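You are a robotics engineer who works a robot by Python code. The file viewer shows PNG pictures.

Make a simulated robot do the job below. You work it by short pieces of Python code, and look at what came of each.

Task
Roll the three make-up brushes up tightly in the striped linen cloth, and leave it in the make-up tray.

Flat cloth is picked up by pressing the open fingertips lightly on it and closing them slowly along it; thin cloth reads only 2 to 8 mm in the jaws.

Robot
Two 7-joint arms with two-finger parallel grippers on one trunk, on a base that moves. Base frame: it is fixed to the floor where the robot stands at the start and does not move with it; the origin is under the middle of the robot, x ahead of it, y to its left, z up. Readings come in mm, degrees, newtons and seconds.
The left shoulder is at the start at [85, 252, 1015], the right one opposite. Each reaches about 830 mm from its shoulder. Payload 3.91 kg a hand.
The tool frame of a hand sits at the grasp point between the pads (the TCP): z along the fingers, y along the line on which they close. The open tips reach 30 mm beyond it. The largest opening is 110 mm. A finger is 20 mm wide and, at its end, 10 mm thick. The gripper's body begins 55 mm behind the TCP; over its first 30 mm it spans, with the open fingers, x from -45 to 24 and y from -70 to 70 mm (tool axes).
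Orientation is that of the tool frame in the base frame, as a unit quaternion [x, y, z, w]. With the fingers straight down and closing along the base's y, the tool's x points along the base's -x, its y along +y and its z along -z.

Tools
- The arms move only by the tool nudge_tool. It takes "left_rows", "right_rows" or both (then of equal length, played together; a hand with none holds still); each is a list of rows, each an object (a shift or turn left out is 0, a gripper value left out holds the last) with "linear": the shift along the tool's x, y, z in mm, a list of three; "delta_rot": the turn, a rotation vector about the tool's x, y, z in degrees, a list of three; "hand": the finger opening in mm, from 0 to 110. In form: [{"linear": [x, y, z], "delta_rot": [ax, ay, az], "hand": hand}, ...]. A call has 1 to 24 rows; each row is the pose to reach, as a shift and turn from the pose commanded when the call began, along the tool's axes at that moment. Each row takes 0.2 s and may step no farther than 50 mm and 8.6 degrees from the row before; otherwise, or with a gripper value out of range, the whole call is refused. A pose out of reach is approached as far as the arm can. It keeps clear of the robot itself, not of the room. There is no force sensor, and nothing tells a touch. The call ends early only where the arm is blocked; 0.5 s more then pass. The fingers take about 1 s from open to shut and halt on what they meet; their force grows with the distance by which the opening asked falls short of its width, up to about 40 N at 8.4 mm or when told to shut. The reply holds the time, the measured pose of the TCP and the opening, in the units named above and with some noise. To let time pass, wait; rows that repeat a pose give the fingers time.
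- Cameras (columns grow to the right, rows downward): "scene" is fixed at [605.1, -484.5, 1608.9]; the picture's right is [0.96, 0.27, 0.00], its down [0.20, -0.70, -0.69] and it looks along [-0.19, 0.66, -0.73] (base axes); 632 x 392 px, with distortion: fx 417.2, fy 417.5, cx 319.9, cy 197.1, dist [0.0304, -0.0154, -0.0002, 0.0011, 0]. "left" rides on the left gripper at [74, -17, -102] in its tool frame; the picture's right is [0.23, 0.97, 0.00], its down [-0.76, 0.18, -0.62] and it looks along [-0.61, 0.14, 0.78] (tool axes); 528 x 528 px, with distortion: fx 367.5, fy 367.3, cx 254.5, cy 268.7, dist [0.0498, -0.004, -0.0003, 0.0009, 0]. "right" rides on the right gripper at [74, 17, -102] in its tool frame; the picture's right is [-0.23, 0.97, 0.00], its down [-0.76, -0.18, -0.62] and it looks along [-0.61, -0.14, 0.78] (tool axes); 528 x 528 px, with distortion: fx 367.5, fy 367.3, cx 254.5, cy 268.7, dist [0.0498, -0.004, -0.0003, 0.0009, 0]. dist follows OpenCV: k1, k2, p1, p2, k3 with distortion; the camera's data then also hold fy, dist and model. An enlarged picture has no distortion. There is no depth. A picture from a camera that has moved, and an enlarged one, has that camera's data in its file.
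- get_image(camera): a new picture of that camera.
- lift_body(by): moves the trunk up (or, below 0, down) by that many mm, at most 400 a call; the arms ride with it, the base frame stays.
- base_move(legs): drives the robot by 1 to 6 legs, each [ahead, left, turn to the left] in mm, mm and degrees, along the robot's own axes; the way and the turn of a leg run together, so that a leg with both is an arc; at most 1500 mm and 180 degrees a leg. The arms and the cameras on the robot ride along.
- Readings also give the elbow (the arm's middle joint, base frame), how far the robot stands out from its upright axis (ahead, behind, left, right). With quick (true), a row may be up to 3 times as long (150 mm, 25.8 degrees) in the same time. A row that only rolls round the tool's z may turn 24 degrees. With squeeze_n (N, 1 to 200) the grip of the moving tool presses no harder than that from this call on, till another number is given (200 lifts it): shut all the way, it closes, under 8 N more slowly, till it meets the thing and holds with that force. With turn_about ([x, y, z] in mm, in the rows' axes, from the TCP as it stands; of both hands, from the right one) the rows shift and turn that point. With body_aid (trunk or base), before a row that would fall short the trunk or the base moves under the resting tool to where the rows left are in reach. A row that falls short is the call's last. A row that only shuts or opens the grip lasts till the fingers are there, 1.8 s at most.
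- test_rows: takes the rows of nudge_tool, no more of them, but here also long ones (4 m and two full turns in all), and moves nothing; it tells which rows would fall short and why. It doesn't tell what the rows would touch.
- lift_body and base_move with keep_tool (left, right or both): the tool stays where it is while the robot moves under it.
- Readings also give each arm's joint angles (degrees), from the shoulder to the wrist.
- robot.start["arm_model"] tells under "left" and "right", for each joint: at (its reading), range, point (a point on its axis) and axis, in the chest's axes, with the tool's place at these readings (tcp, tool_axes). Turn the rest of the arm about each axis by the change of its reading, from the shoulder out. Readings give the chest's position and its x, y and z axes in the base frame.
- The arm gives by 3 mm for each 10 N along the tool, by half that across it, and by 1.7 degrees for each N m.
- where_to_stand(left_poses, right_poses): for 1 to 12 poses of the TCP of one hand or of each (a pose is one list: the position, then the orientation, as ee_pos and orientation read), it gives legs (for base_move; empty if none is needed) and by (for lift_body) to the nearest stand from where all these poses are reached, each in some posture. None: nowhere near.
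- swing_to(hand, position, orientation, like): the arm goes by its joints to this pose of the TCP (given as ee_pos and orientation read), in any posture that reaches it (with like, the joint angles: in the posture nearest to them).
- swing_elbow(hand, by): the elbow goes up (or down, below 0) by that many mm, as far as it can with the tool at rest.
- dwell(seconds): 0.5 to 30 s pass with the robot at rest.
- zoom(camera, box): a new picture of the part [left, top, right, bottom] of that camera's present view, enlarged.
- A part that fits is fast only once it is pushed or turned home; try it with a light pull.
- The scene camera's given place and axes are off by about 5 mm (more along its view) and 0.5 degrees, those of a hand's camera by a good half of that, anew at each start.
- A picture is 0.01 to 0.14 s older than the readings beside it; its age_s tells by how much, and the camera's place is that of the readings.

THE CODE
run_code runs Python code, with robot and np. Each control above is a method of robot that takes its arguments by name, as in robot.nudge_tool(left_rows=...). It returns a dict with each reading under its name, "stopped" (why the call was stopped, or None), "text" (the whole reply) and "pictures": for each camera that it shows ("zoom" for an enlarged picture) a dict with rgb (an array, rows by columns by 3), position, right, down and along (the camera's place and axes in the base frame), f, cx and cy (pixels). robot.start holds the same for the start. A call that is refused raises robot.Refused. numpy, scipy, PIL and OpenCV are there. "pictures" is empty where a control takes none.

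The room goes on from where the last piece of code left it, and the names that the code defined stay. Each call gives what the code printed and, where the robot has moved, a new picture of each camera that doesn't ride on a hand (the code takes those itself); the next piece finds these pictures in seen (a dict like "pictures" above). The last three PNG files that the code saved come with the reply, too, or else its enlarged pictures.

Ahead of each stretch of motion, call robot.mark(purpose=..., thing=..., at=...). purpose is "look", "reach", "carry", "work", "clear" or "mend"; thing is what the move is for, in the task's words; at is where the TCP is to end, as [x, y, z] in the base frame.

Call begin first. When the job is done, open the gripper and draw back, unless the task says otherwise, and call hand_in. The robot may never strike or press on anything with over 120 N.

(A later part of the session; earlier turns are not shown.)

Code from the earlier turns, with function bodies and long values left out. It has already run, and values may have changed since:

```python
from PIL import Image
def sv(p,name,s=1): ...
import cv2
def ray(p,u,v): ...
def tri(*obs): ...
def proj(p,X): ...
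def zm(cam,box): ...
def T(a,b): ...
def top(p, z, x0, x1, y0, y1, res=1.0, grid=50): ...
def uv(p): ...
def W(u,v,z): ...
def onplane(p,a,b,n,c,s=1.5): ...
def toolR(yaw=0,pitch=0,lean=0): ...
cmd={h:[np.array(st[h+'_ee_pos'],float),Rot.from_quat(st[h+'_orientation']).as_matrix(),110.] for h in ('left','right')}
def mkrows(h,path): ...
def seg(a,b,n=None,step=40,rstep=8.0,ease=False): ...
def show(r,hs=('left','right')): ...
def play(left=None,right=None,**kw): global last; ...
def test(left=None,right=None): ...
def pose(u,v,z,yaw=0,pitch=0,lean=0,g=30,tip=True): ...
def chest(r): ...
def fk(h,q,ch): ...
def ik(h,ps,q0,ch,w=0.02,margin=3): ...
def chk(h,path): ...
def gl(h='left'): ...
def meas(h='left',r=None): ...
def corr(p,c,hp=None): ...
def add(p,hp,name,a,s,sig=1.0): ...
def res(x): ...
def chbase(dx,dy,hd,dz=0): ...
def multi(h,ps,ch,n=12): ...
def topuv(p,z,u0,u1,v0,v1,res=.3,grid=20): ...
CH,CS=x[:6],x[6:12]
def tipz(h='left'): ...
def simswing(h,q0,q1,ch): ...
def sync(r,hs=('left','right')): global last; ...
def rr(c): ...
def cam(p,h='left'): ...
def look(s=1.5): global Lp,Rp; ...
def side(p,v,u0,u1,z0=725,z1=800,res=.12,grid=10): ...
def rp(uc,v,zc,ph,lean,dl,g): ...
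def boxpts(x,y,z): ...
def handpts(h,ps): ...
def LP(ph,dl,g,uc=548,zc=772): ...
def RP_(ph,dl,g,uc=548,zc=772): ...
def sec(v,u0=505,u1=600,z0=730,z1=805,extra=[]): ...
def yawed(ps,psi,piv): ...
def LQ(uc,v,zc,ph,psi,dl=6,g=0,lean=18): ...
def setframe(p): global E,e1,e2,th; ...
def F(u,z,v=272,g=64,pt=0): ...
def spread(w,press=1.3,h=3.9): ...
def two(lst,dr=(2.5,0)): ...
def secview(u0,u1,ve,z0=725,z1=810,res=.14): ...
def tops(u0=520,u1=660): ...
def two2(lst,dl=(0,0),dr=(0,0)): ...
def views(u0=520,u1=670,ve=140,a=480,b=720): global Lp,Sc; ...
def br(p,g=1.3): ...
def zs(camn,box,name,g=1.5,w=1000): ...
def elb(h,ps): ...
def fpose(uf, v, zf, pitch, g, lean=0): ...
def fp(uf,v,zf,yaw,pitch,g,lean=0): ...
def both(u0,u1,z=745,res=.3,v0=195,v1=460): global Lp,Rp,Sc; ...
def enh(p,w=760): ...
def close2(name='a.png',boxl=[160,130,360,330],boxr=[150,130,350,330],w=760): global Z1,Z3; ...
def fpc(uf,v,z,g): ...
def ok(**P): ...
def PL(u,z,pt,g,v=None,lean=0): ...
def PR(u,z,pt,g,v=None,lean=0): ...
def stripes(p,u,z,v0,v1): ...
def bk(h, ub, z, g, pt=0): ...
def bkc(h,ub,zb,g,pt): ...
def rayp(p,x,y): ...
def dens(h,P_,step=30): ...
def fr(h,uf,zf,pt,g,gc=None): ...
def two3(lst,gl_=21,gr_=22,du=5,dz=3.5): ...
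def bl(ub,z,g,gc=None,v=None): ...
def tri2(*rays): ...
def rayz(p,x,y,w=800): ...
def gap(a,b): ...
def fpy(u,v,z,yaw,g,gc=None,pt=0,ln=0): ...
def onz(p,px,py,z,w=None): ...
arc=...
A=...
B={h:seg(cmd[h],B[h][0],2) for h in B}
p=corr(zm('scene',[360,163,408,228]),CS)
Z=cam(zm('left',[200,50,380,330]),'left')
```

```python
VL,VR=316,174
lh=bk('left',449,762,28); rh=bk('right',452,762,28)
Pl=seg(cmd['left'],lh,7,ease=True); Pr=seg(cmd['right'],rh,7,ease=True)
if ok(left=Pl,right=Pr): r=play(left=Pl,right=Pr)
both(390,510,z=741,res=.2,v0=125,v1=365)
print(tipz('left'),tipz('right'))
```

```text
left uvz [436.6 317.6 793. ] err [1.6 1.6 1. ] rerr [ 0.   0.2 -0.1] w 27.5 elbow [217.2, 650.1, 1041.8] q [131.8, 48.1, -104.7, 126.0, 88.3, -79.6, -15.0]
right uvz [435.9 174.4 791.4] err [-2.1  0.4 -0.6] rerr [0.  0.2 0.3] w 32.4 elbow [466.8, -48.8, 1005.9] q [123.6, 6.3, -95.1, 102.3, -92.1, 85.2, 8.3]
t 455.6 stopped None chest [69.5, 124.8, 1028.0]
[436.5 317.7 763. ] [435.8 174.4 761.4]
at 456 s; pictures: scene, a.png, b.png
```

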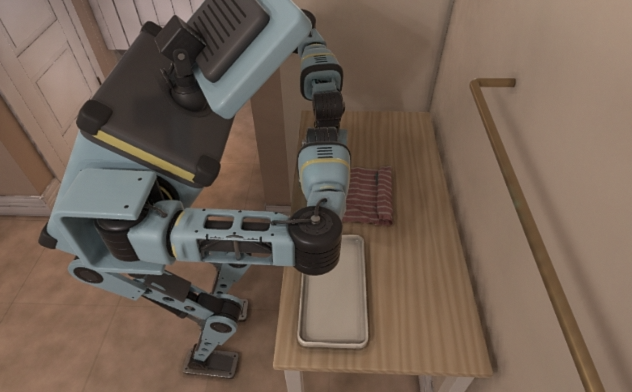

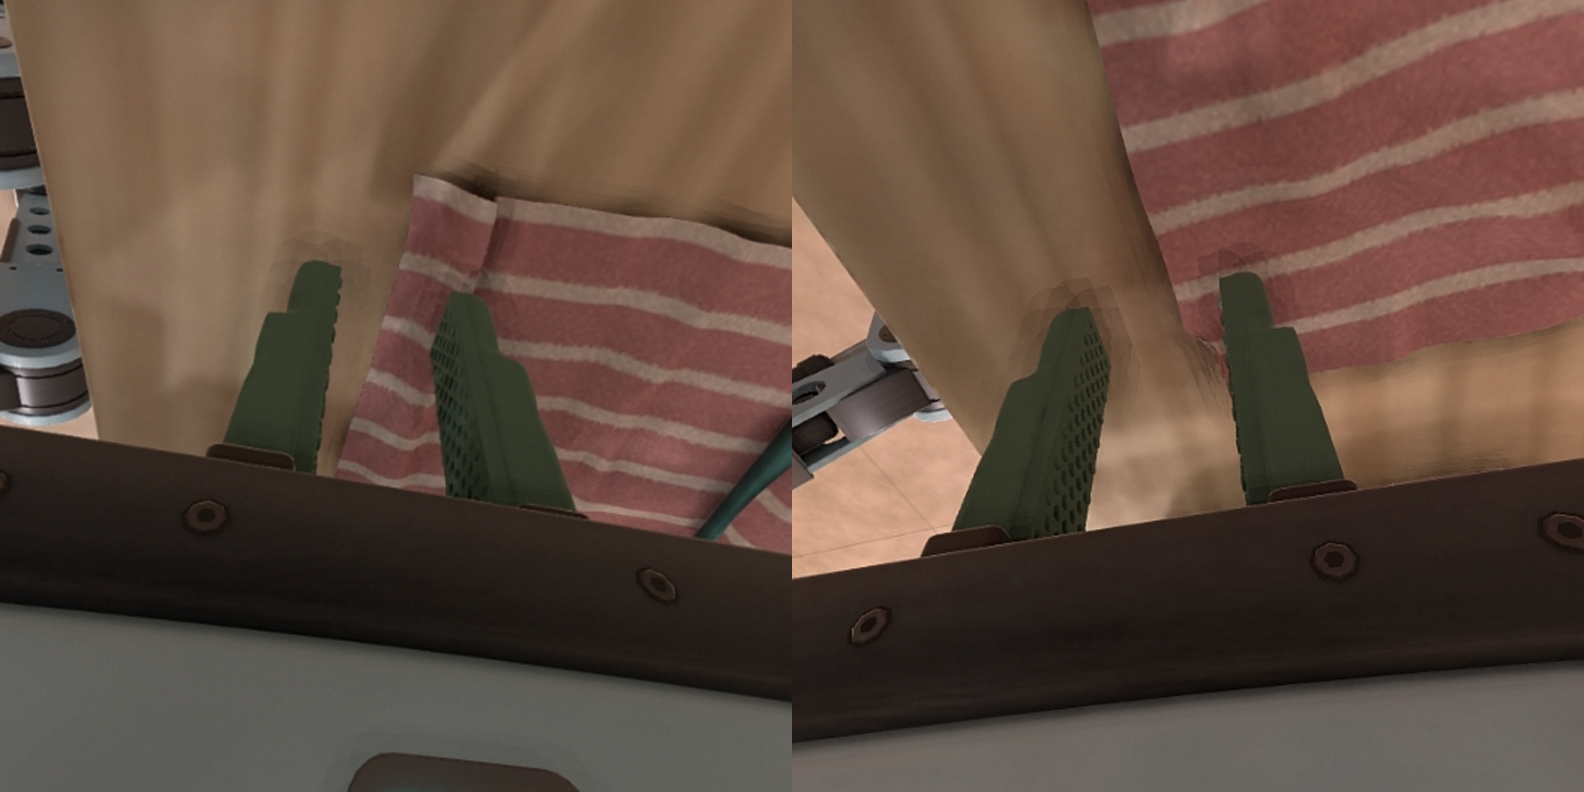

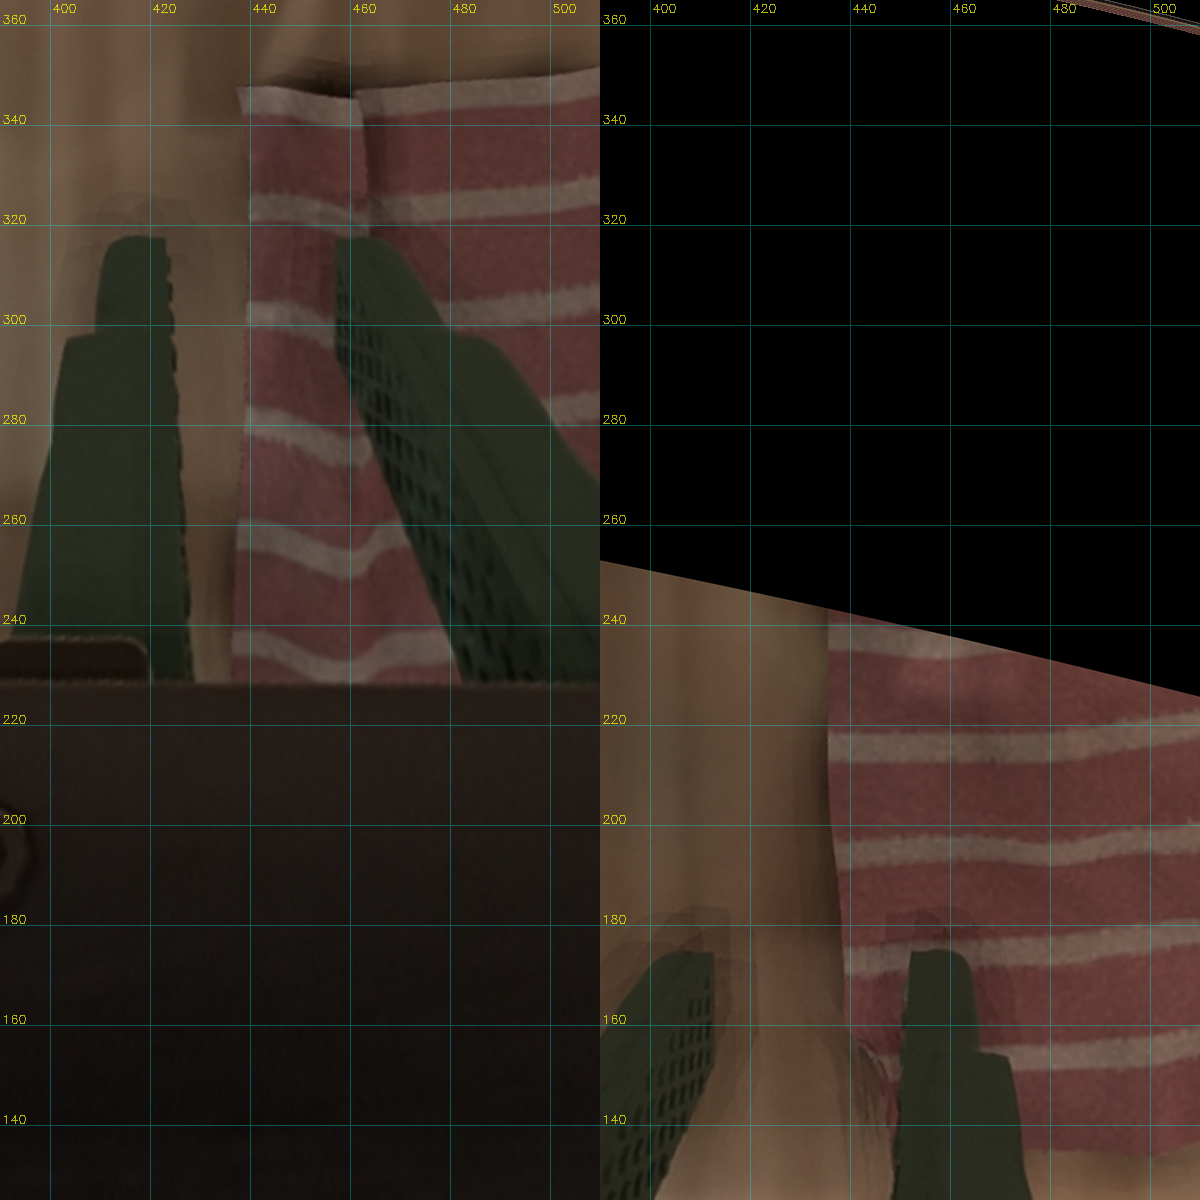

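```python
robot.mark(purpose='work',thing='striped linen cloth',at=bk('left',450,740.3,2)[0].tolist())
gs=[26,22,18,14,10,6,3]
def z0(p): return [p[0],p[1],0]
Pl=seg(cmd['left'],bk('left',449.5,740.0,28),3)+[bk('left',449.5,740.0,g) for g in gs]+[z0(bk('left',449.5,740.0,2))]*3
Pr=seg(cmd['right'],bk('right',452,740.3,28),3)+[bk('right',452,740.3,g) for g in gs]+[z0(bk('right',452,740.3,2))]*3
if ok(left=Pl,right=Pr): r=play(left=Pl,right=Pr,squeeze_n=20)
close2('a.png')
print(tipz('left'),tipz('right'))
```

```text
left uvz [447.9 318.2 770.5] err [-0.6  2.2  0.5] rerr [ 0.1 -0.2  0.1] w 1.8 elbow [224.1, 648.0, 1031.8] q [129.0, 46.7, -106.3, 122.8, 85.2, -77.3, -16.1]
right uvz [447.9 174.6 771.9] err [-3.1  0.6  1.6] rerr [0.2 0.1 0. ] w 0.7 elbow [466.9, -48.2, 998.5] q [121.4, 6.2, -96.7, 99.3, -94.2, 83.4, 5.9]
t 459.0 stopped None chest [68.3, 125.9, 1031.3]
[448.1 318.3 740.5] [447.9 174.8 741.9]
at 459 s; pictures: scene, a.png
```

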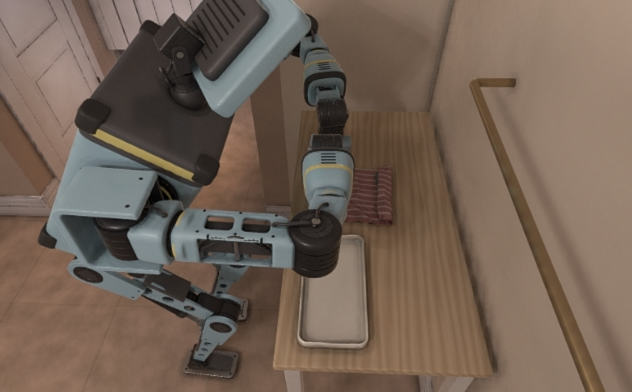

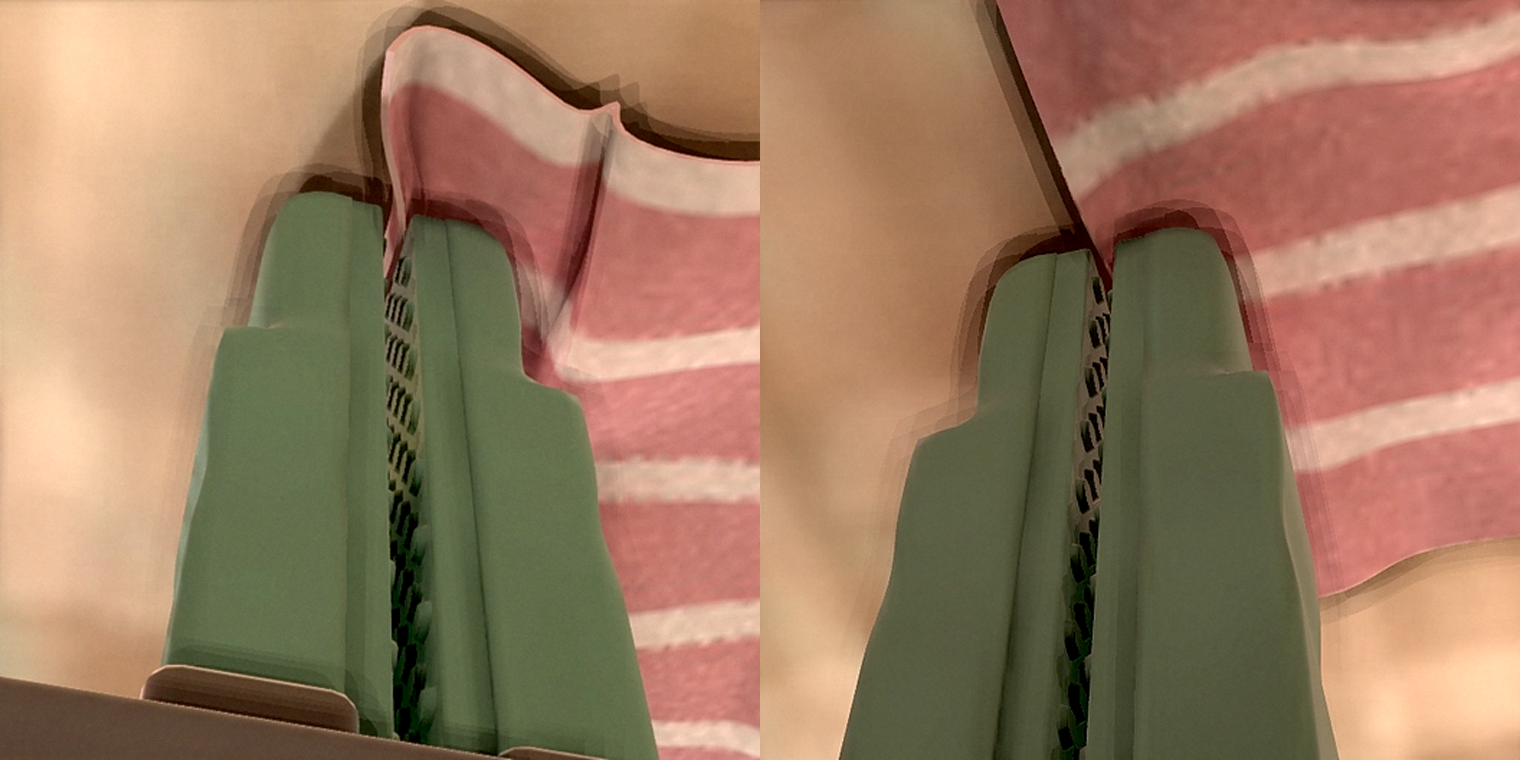

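```python
robot.mark(purpose='mend',thing='striped linen cloth',at=bk('right',458,739,2)[0].tolist())
P=[bk('right',453,744,14),bk('right',456,749,24),bk('right',459,749,28)]
if ok(right=P): r=play(right=P)
both(400,520,z=741,res=.2,v0=125,v1=365)
print(tipz('left'),tipz('right'))
```

```text
right uvz [441.4 174.2 777.4] err [-3.6  0.2 -1.6] rerr [0.2 0.1 0. ] w 27.9 elbow [466.7, -50.8, 999.5] q [122.0, 6.4, -96.1, 100.8, -93.8, 84.0, 7.1]
t 459.9 stopped None chest [68.4, 126.0, 1031.3]
[448.1 318.4 740.5] [441.3 174.3 747.4]
at 460 s; pictures: scene, a.png, b.png
```

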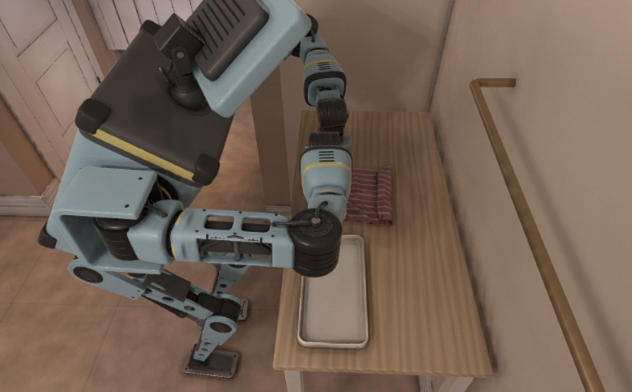

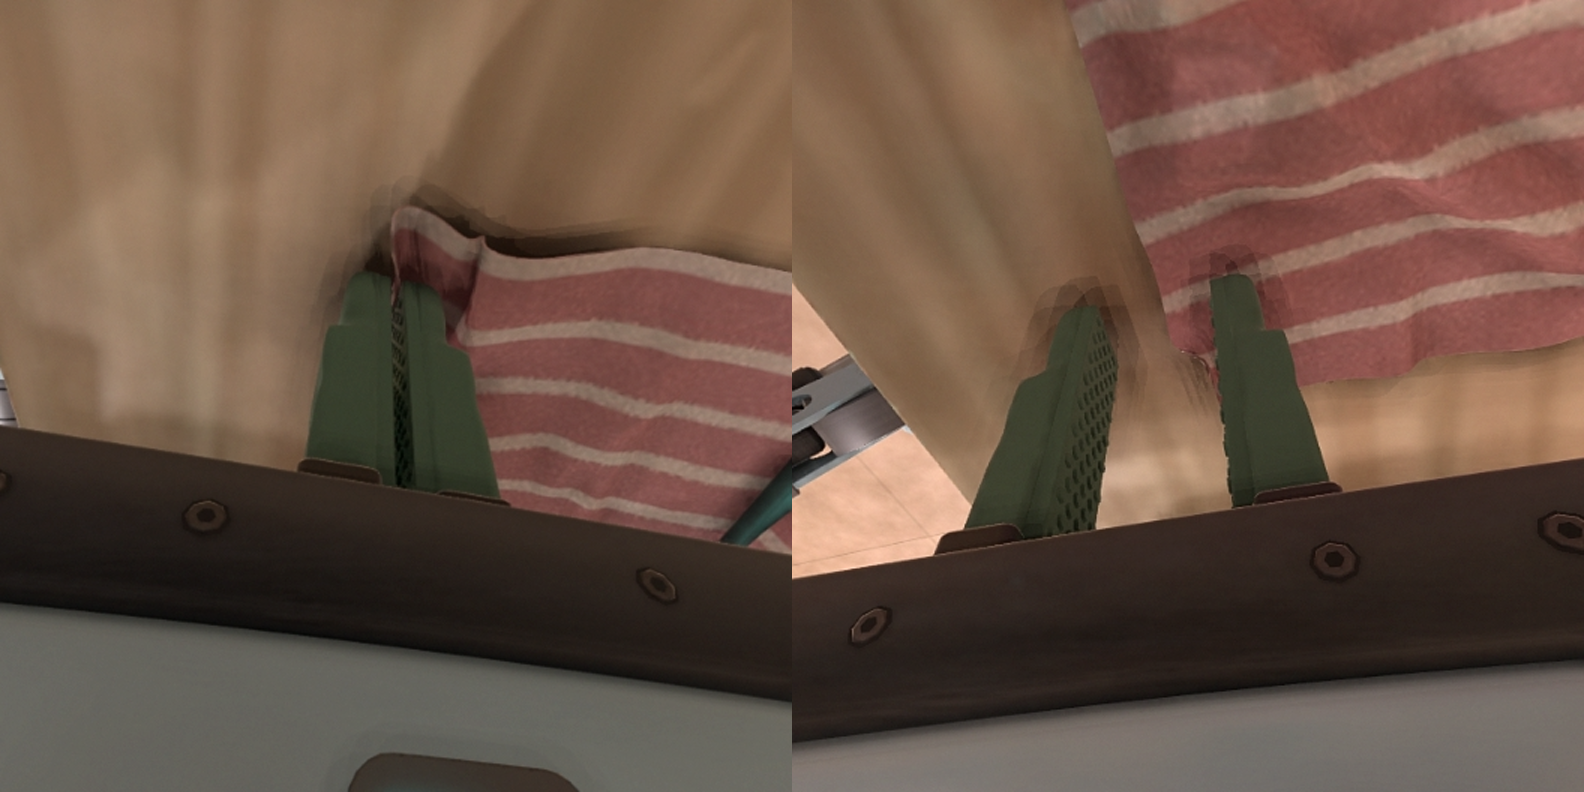

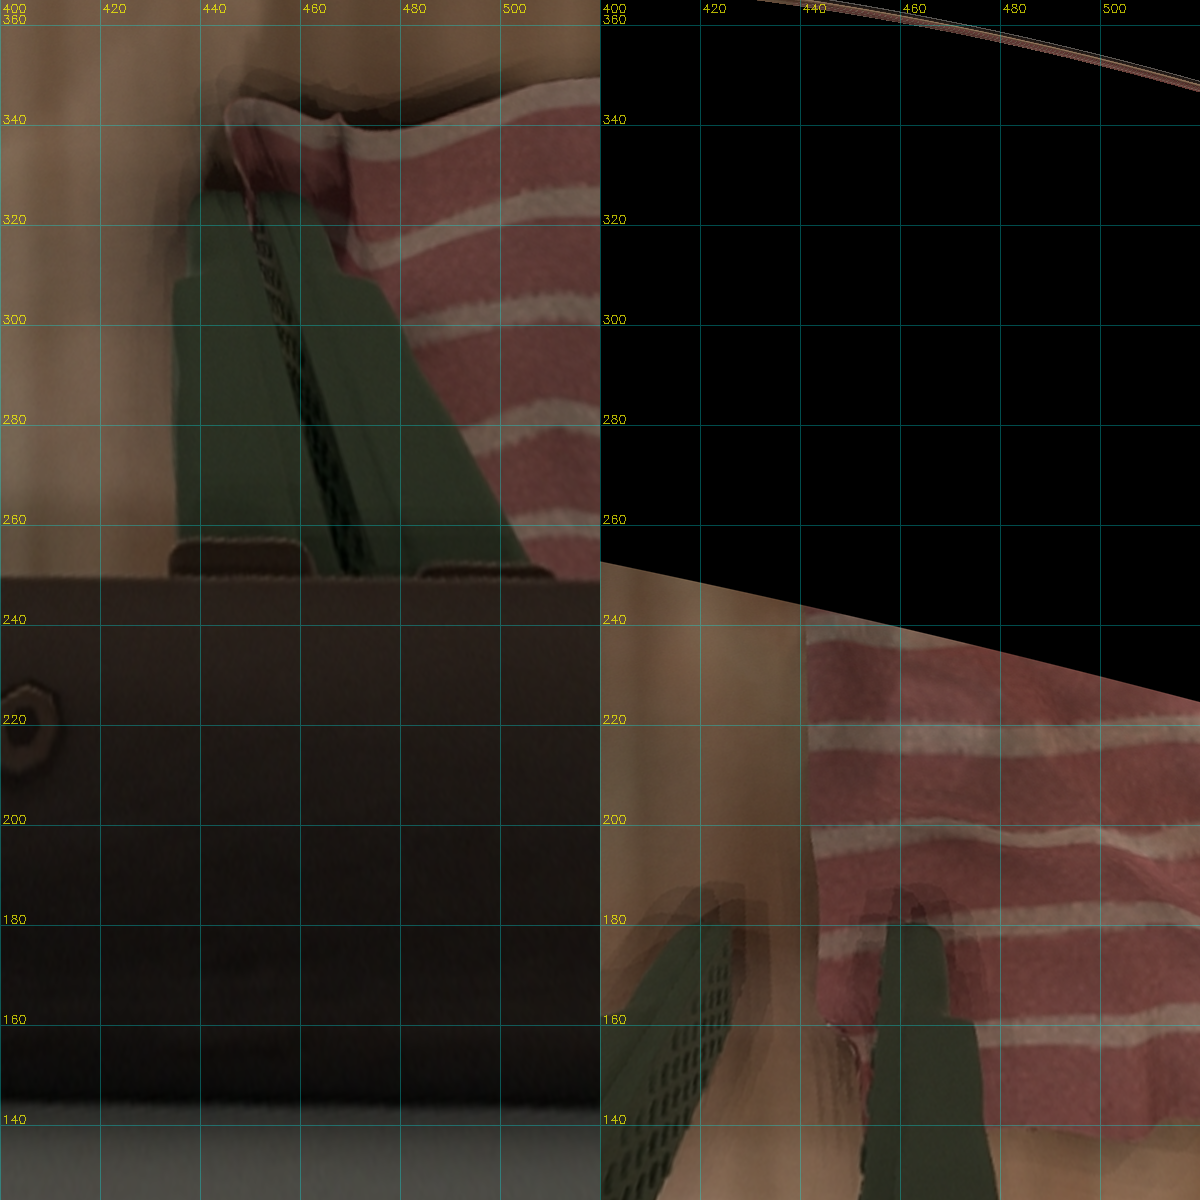

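```python
gs=[25,21,17,13,9,6,3]
Pr=seg(cmd['right'],bk('right',460,738.6,28),3)+[bk('right',460,738.6,g) for g in gs]+[z0(bk('right',460,738.6,2))]*3
Pl=seg(cmd['left'],PL(449,752,0,0),3); Pl+=[Pl[-1]]*(len(Pr)-3)
if ok(left=Pl,right=Pr): r=play(left=Pl,right=Pr,squeeze_n=20)
close2('a.png')
print(tipz('left'),tipz('right'))
```

```text
left uvz [448.1 317.9 782.3] err [-0.9  1.9  0.3] rerr [ 0.1 -0.2  0.1] w 1.7 elbow [220.2, 649.2, 1032.8] q [130.0, 47.1, -105.3, 123.0, 86.7, -78.4, -16.6]
right uvz [455.2 175.2 772. ] err [-3.8  1.2  3.4] rerr [-0.2  0.1  0.2] w 1.5 elbow [469.2, -50.4, 1000.1] q [121.3, 5.9, -96.5, 97.5, -94.0, 83.8, 4.3]
t 462.9 stopped None chest [68.1, 125.9, 1031.3]
[448.2 317.9 752.3] [455.1 175.1 742. ]
at 463 s; pictures: scene, a.png
```

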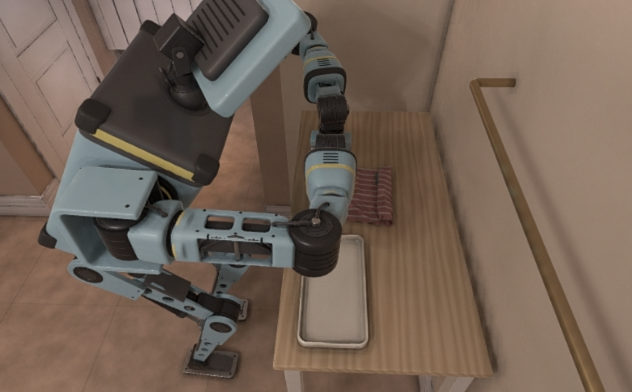

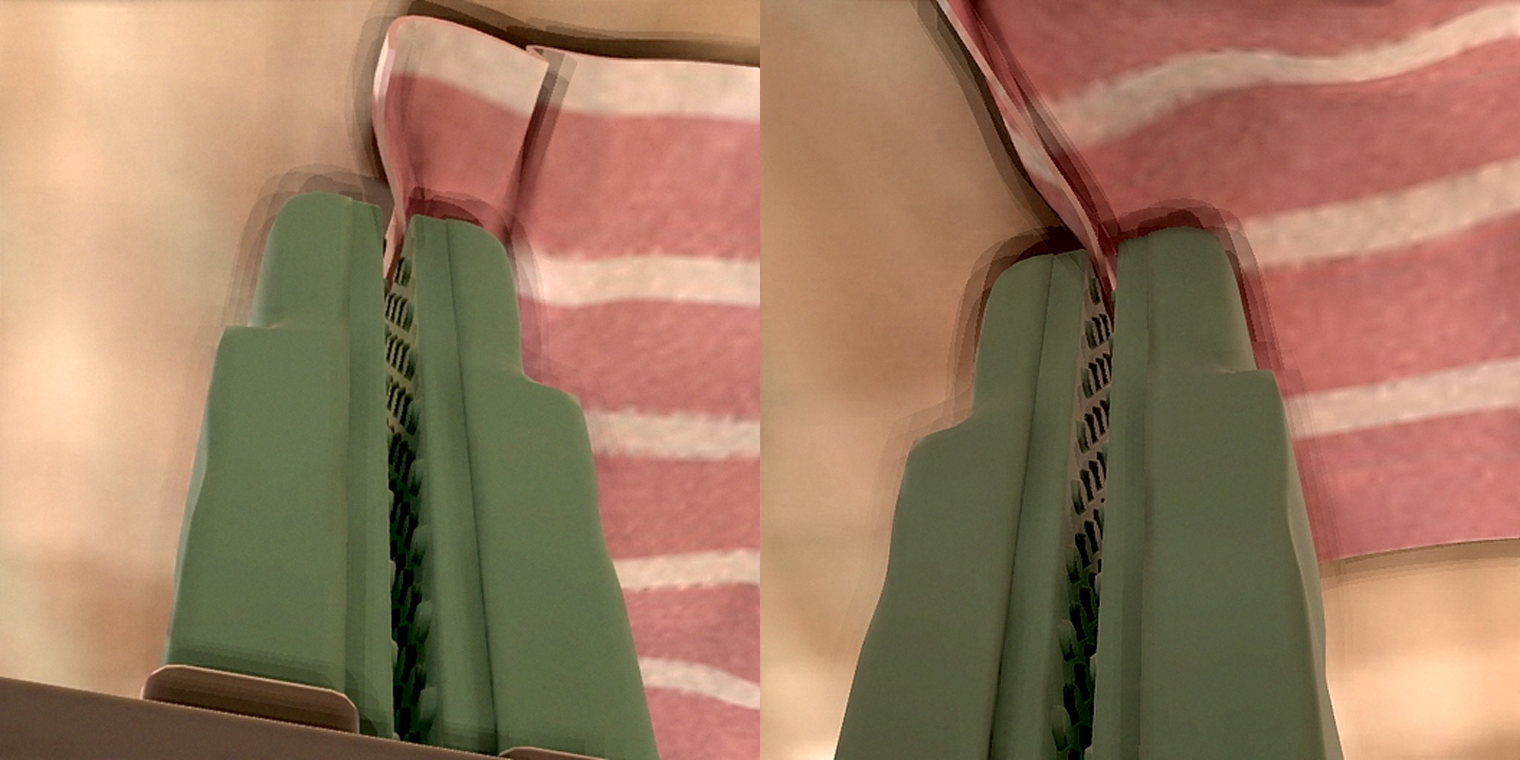

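```python
VL,VR=317.5,170.5
lst=[]
for a in (8,17,27,38,50,62,74,86,98,110,122,133,143,152):
    rad=np.interp(a,[0,30,90,152],[140,143,142,133]); cz=np.interp(a,[0,90,152],[742,745,754]); cu=np.interp(a,[0,90,152],[590,588,590])
    pt=np.interp(a,[0,40,152],[0,0,-33])
    lst.append((cu-rad*np.cos(np.radians(a)),cz+rad*np.sin(np.radians(a)),pt,0))
print(np.round(lst))
A=two2(lst,dr=(3,0))
robot.mark(purpose='work',thing='striped linen cloth',at=A['left'][-1][0].tolist())
if ok(**A): r=play(**A)
both(540,740,z=760,res=.3,v0=110,v1=380)
print(tipz('left'),tipz('right'))
p=zs('scene',[345,150,435,230],'c.png')
```

```text
[[450. 762.   0.   0.]
 [454. 784.   0.   0.]
 [462. 808.   0.   0.]
 [477. 831.   0.   0.]
 [497. 853.  -3.   0.]
 [522. 870.  -6.   0.]
 [549. 881. -10.   0.]
 [578. 887. -14.   0.]
 [608. 886. -17.   0.]
 [636. 879. -21.   0.]
 [662. 866. -24.   0.]
 [682. 851. -27.   0.]
 [697. 834. -30.   0.]
 [707. 816. -33.   0.]]
left uvz [691.8 319.1 843.5] err [0.7 1.6 1.9] rerr [ 0.  -0.  -0.1] w 1.7 elbow [274.0, 599.3, 1042.8] q [131.4, 35.0, -102.4, 90.7, 66.4, -63.0, -28.6]
right uvz [690.  171.3 841.4] err [-4.   0.8 -0.2] rerr [ 0.  -0.1  0.2] w 1.5 elbow [458.7, -20.4, 1038.7] q [129.0, 1.0, -100.3, 68.2, -114.4, 71.7, -14.0]
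t 466.2 stopped None chest [70.4, 126.4, 1030.5]
[708.2 319.1 818.3] [706.4 171.3 816.3]
at 466 s; pictures: scene, a.png, b.png, c.png
```

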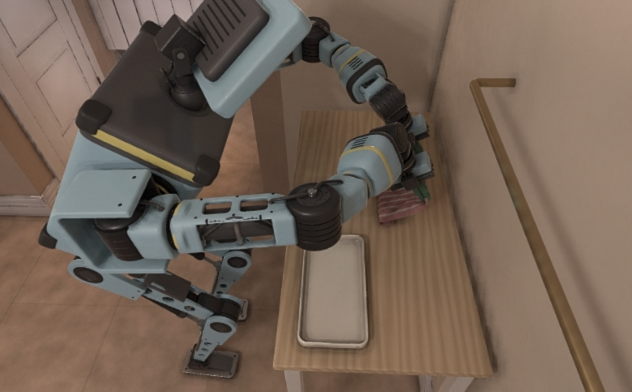

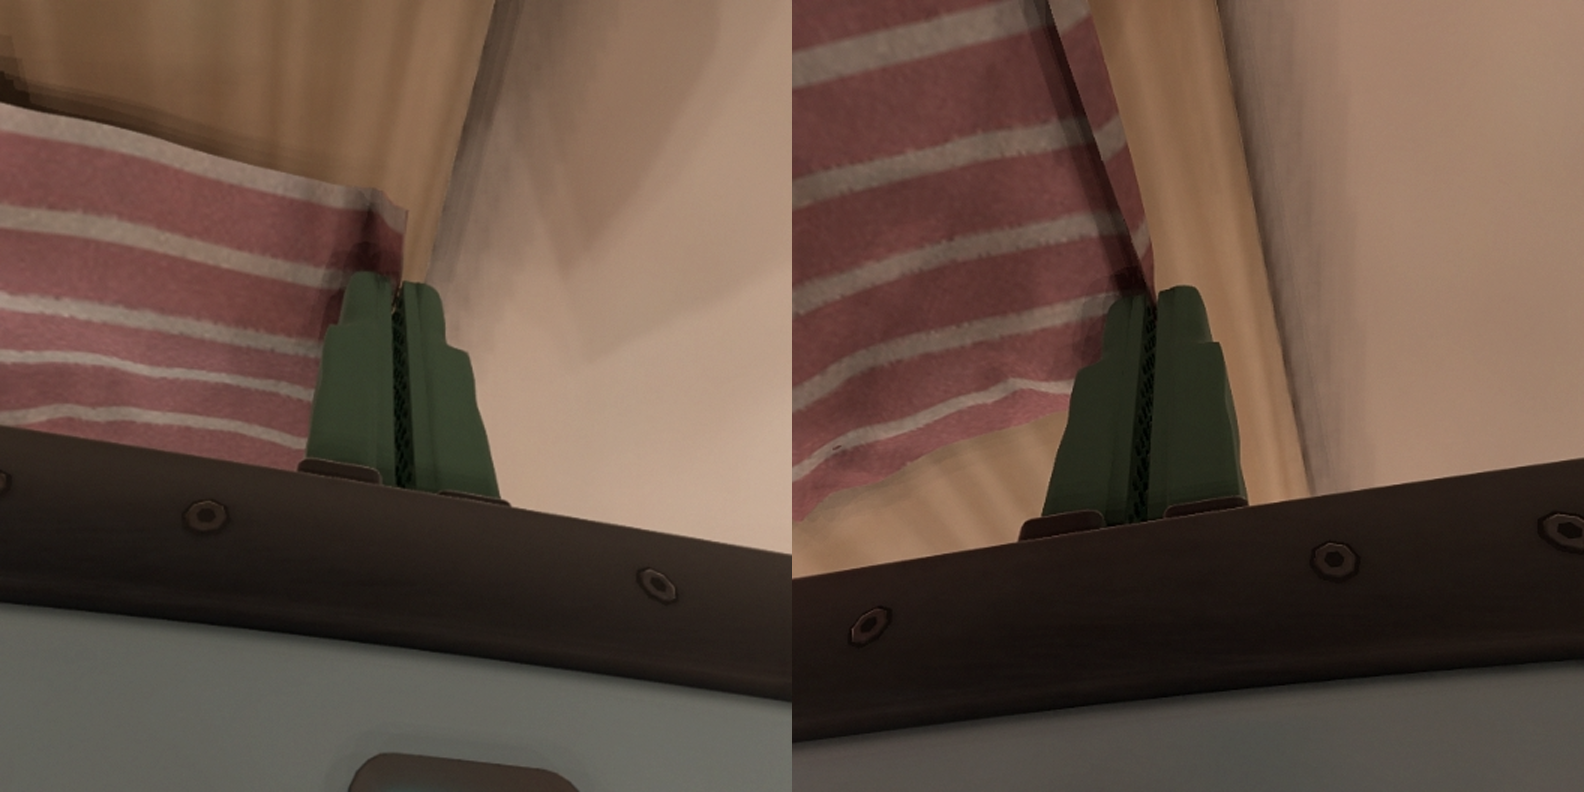

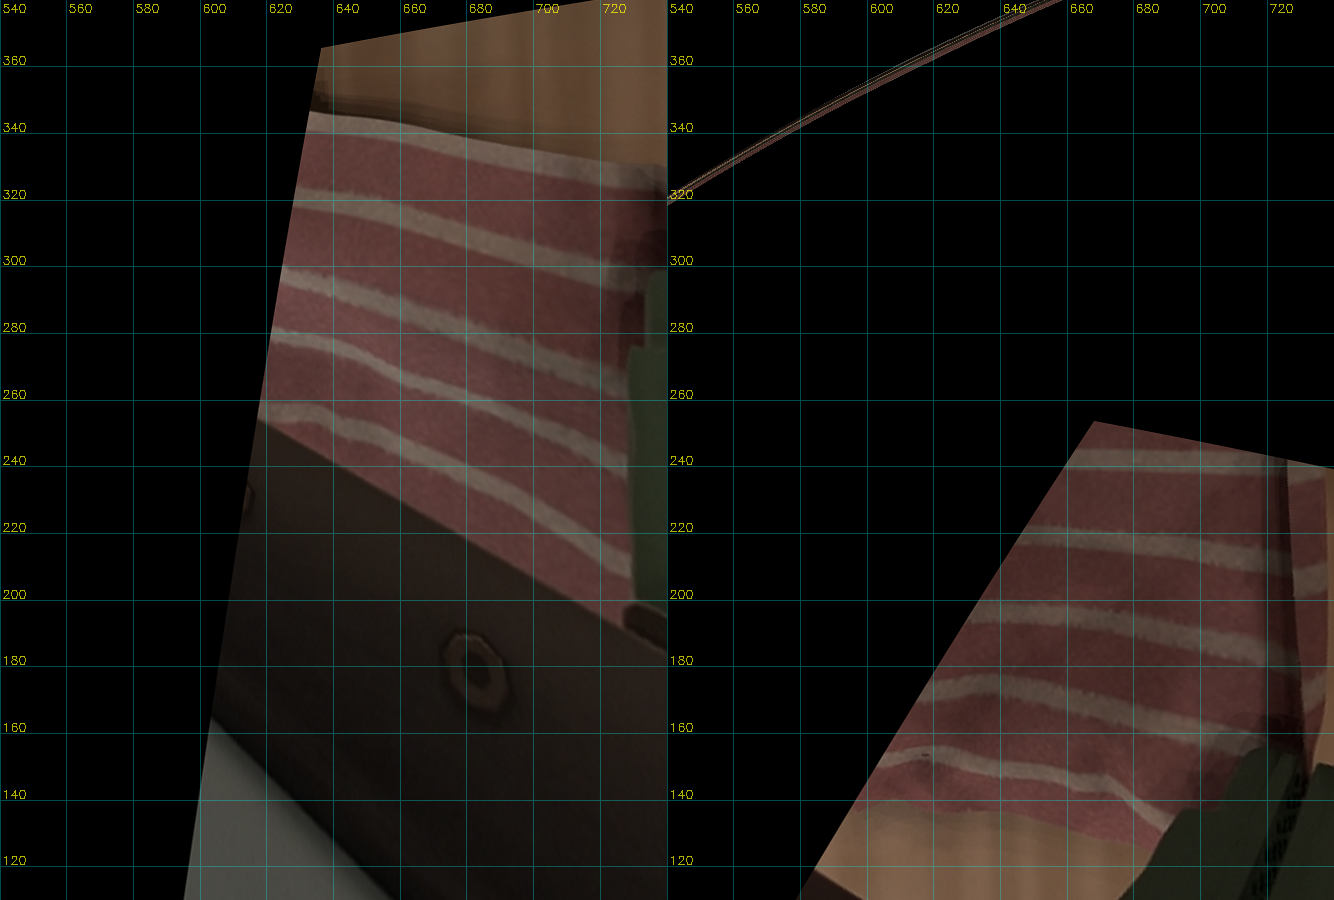

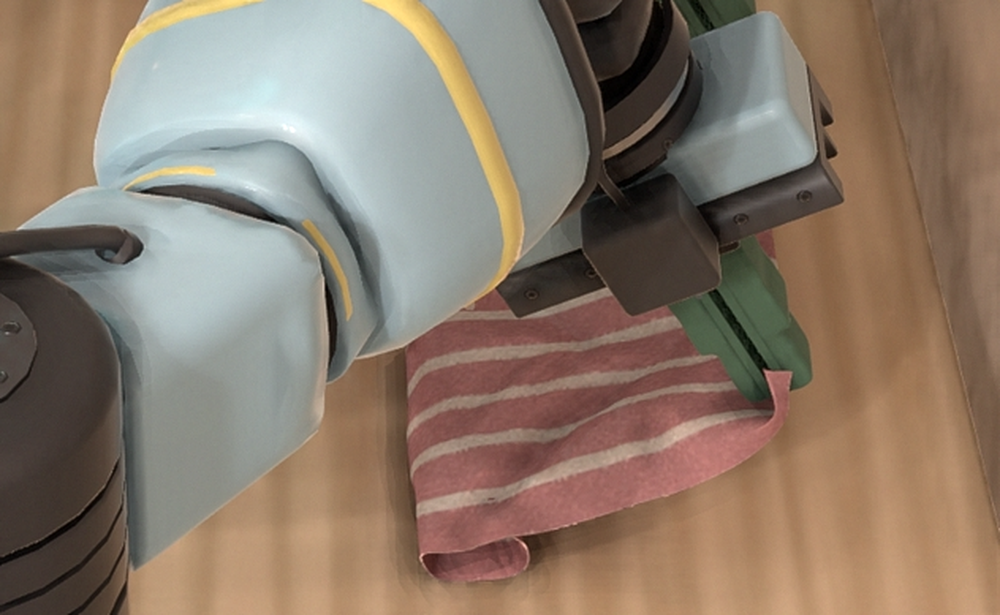

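```python
Image.fromarray(cv2.convertScaleAbs(secview(560,730,139,z1=830,res=.14),alpha=1.5)).save('a.png')
p=corr(zm('scene',[370,195,404,230]),CS); Image.fromarray(enh(p,900)).save('b.png')
```

```text
at 466 s; pictures: a.png, b.png
```

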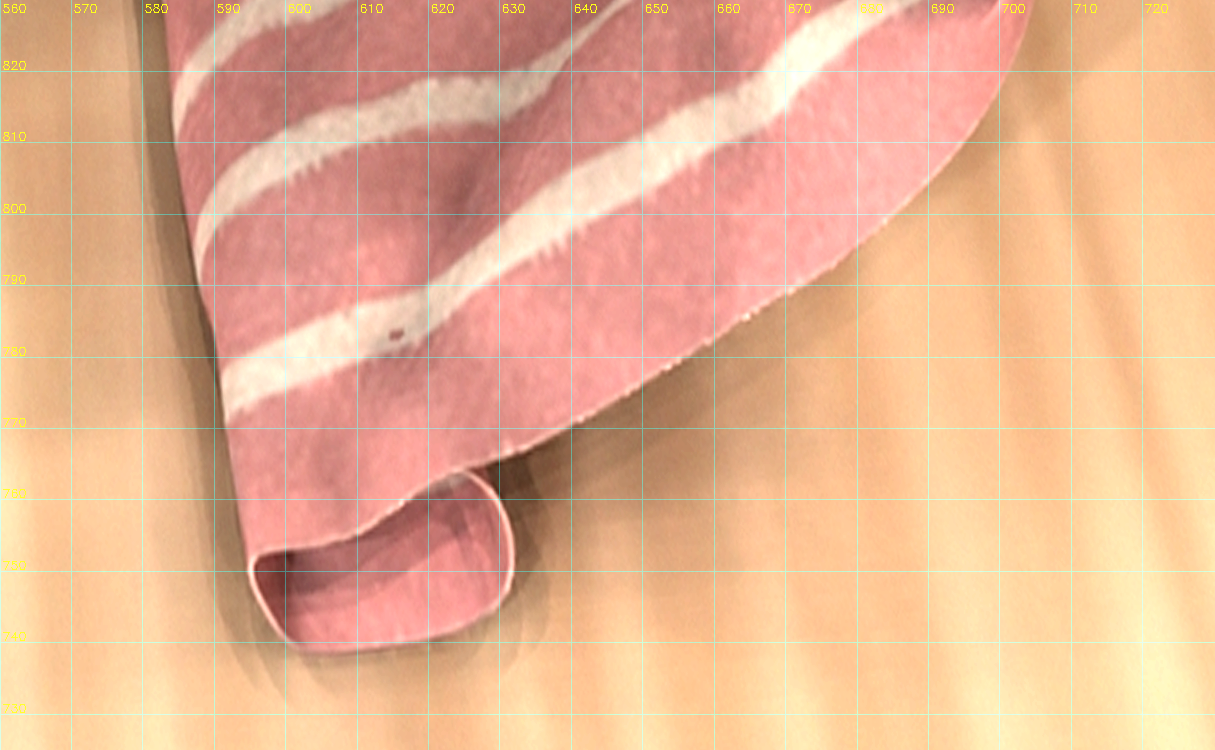

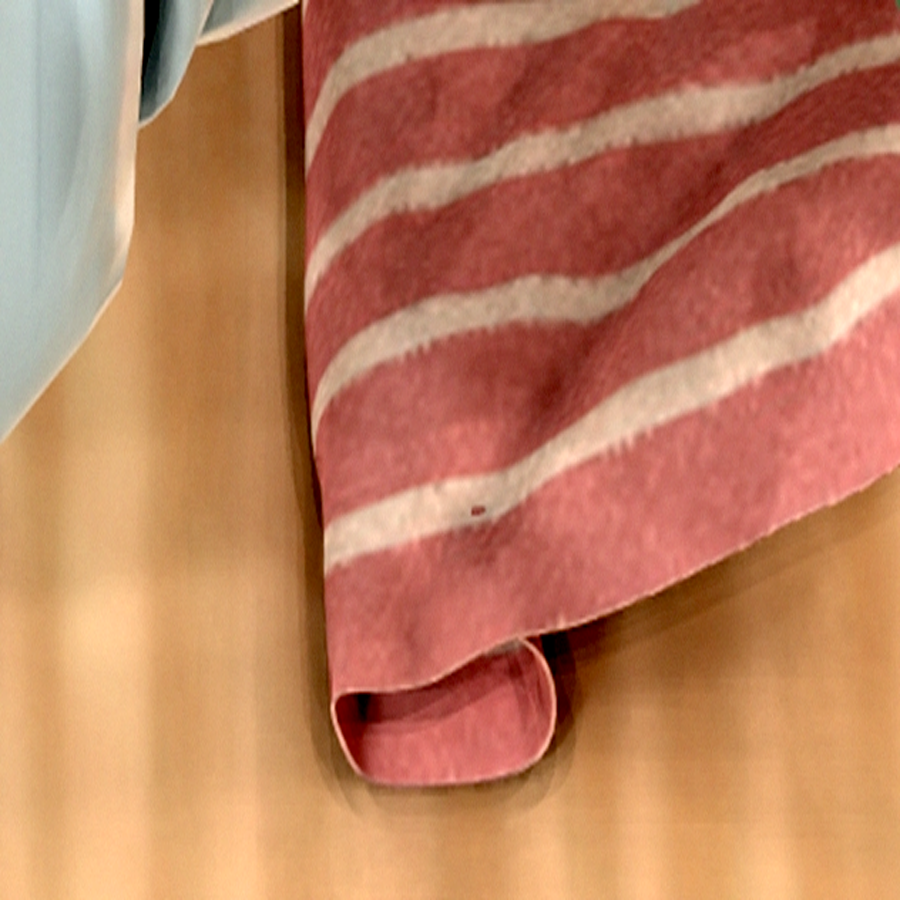

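```python
A=two2([(714,803,-33,0),(719,790,-34,0),(722,778,-35,0),(724,778,-35,0)],dr=(4,0))
robot.mark(purpose='work',thing='striped linen cloth',at=A['left'][-1][0].tolist())
if ok(**A): r=play(**A)
print(tipz('left'),tipz('right'))
Image.fromarray(cv2.convertScaleAbs(secview(560,740,139,z1=830,res=.14),alpha=1.5)).save('c.png')
both(560,760,z=760,res=.3,v0=110,v1=380)
```

```text
left uvz [707.1 319.4 801.5] err [ 0.3  1.9 -1.1] rerr [-0.1  0.1  0.2] w 1.7 elbow [284.7, 591.1, 1023.3] q [128.0, 32.8, -104.6, 86.4, 62.1, -57.7, -26.8]
right uvz [708.7 171.8 800.7] err [-2.   1.3 -1.9] rerr [-0.2  0.2  0.2] w 1.5 elbow [459.2, -10.0, 1010.9] q [125.4, -0.9, -102.7, 63.1, -118.3, 67.2, -14.1]
t 467.4 stopped None chest [70.2, 126.0, 1027.6]
[724.3 319.4 776.9] [725.9 171.8 776.1]
at 468 s; pictures: scene, c.png, a.png, b.png
```

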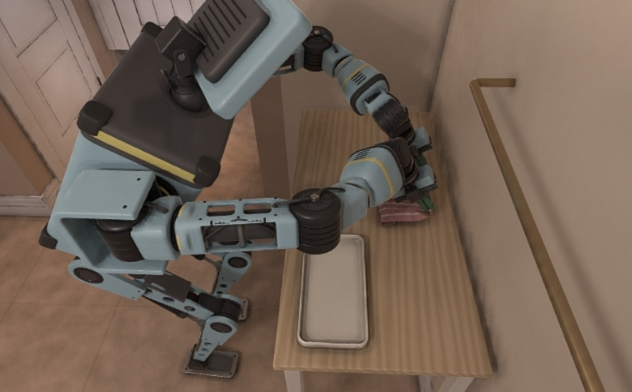

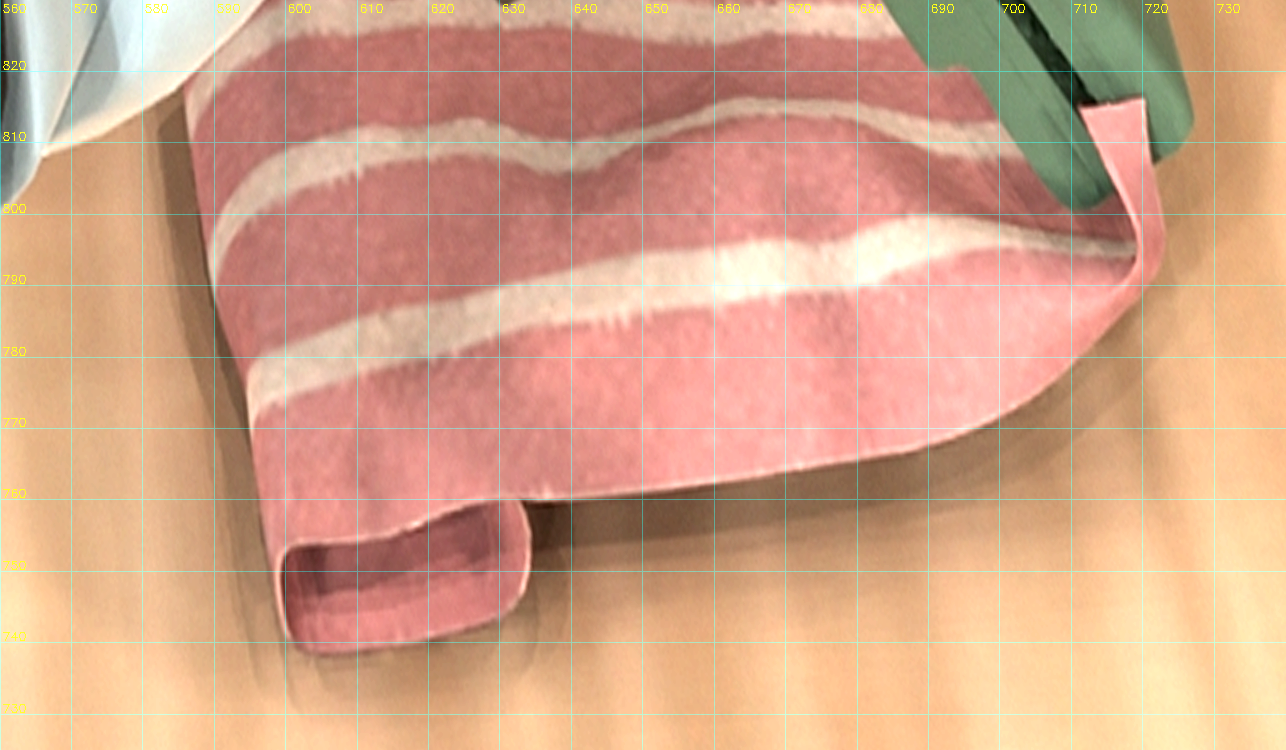

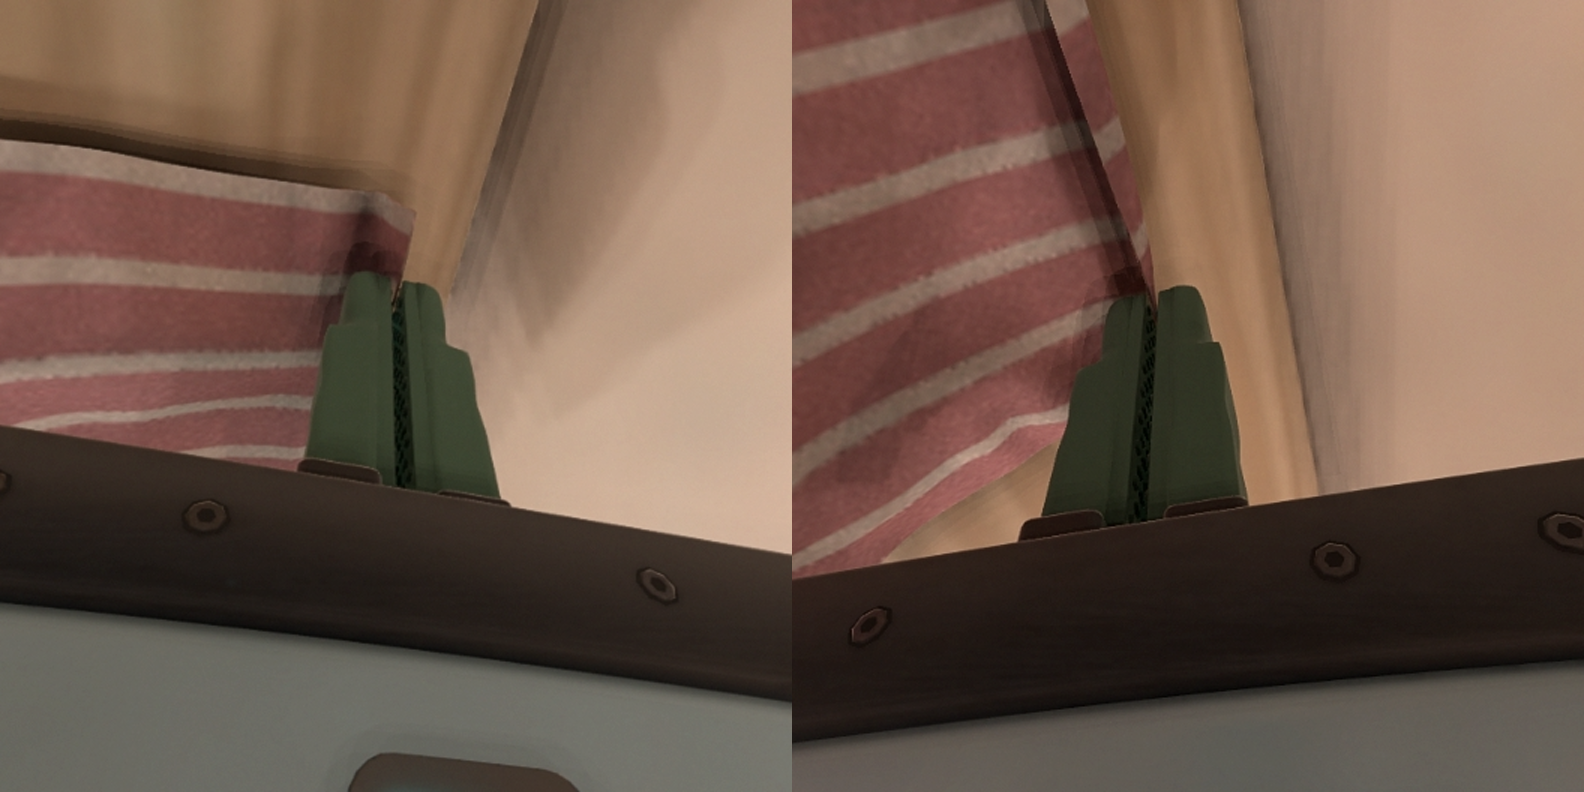

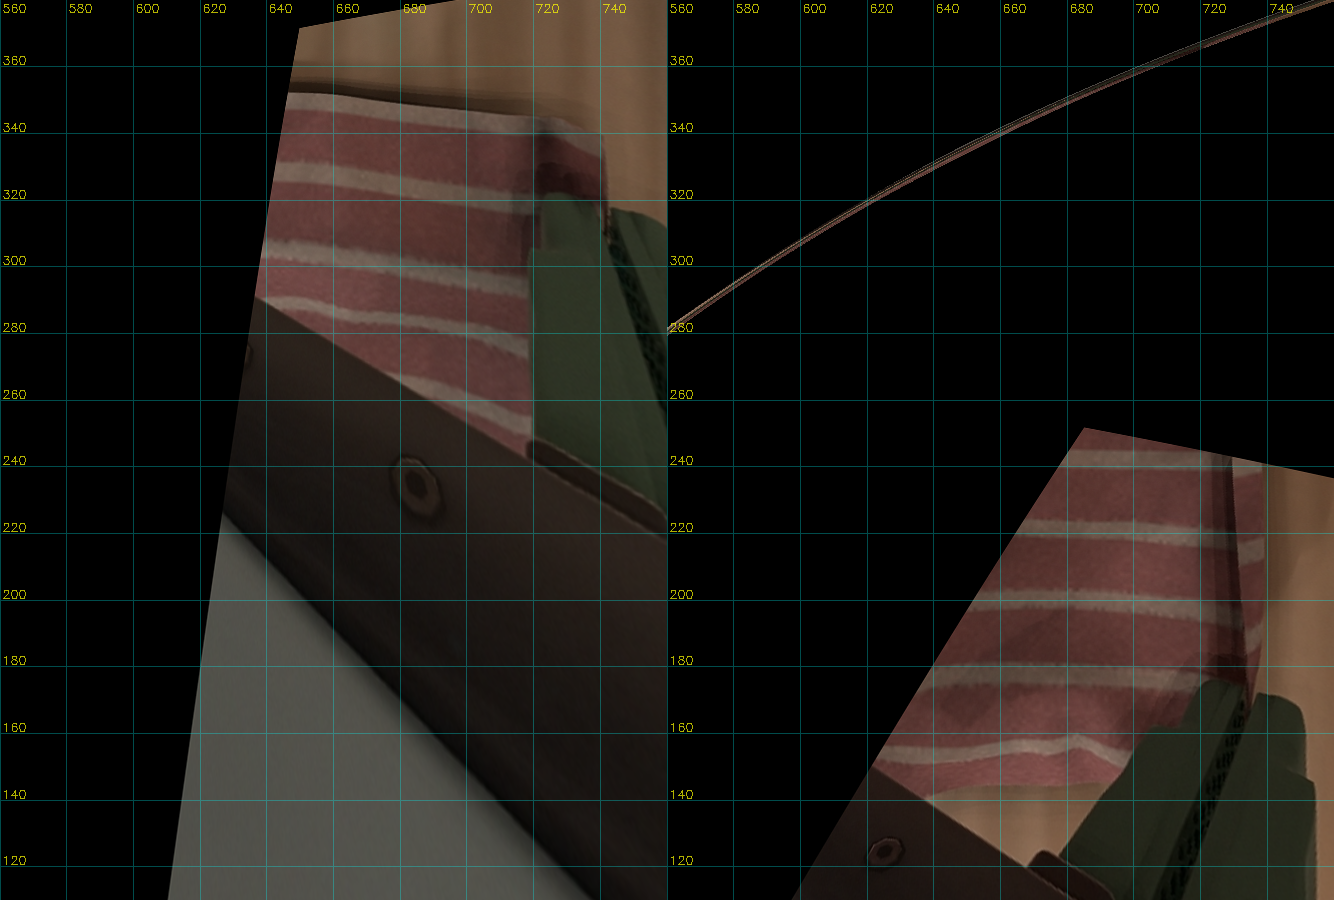

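```python
A=two2([(726,768,-35,0),(726,756,-35,0),(726,756,-35,0),(726,757,-35,12),(722,768,-34,18),(712,786,-30,26)],dr=(3,0))
if ok(**A): r=play(**A)
VL,VR=345,136
lh=PL(612,790,0,62); rh=PR(617,790,0,62)
robot.mark(purpose='reach',thing='striped linen cloth',at=PL(612,742,0,62)[0].tolist())
Pl=seg(cmd['left'],lh,7,ease=True); Pr=seg(cmd['right'],rh,7,ease=True)
if ok(left=Pl,right=Pr): r=play(left=Pl,right=Pr)
both(560,740,z=748,res=.25,v0=110,v1=380)
close2('c.png',boxl=[150,110,370,330],boxr=[140,110,360,330])
print(tipz('left'),tipz('right'))
```

```text
left uvz [697.2 318.  812.9] err [0.2 0.5 0.9] rerr [-0.2  0.1 -0.2] w 25.9 elbow [281.5, 591.5, 1033.2] q [129.0, 32.7, -103.8, 85.9, 68.8, -61.1, -31.1]
right uvz [697.4 170.5 809.9] err [-2.6  0.  -2.1] rerr [ 0.  -0.1  0.1] w 26.2 elbow [456.4, -12.9, 1017.4] q [125.7, -0.4, -100.4, 63.1, -113.3, 70.1, -17.3]
t 469.2 stopped None chest [69.3, 125.2, 1029.6]
left uvz [612.6 347.7 819. ] err [ 0.6  2.7 -1. ] rerr [-0.1 -0.1 -0.2] w 62.2 elbow [273.6, 603.7, 1043.4] q [131.0, 35.3, -101.2, 84.0, 95.9, -82.9, -44.7]
right uvz [614.5 135.4 818.8] err [-2.5 -0.6 -1.2] rerr [0.1 0.1 0.1] w 61.9 elbow [469.0, -43.5, 1017.9] q [124.6, 5.2, -91.6, 66.4, -89.3, 88.4, -26.5]
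t 471.4 stopped None chest [69.3, 126.0, 1029.0]
[612.7 347.6 789. ] [614.5 135.5 788.8]
at 471 s; pictures: scene, a.png, b.png, c.png
```

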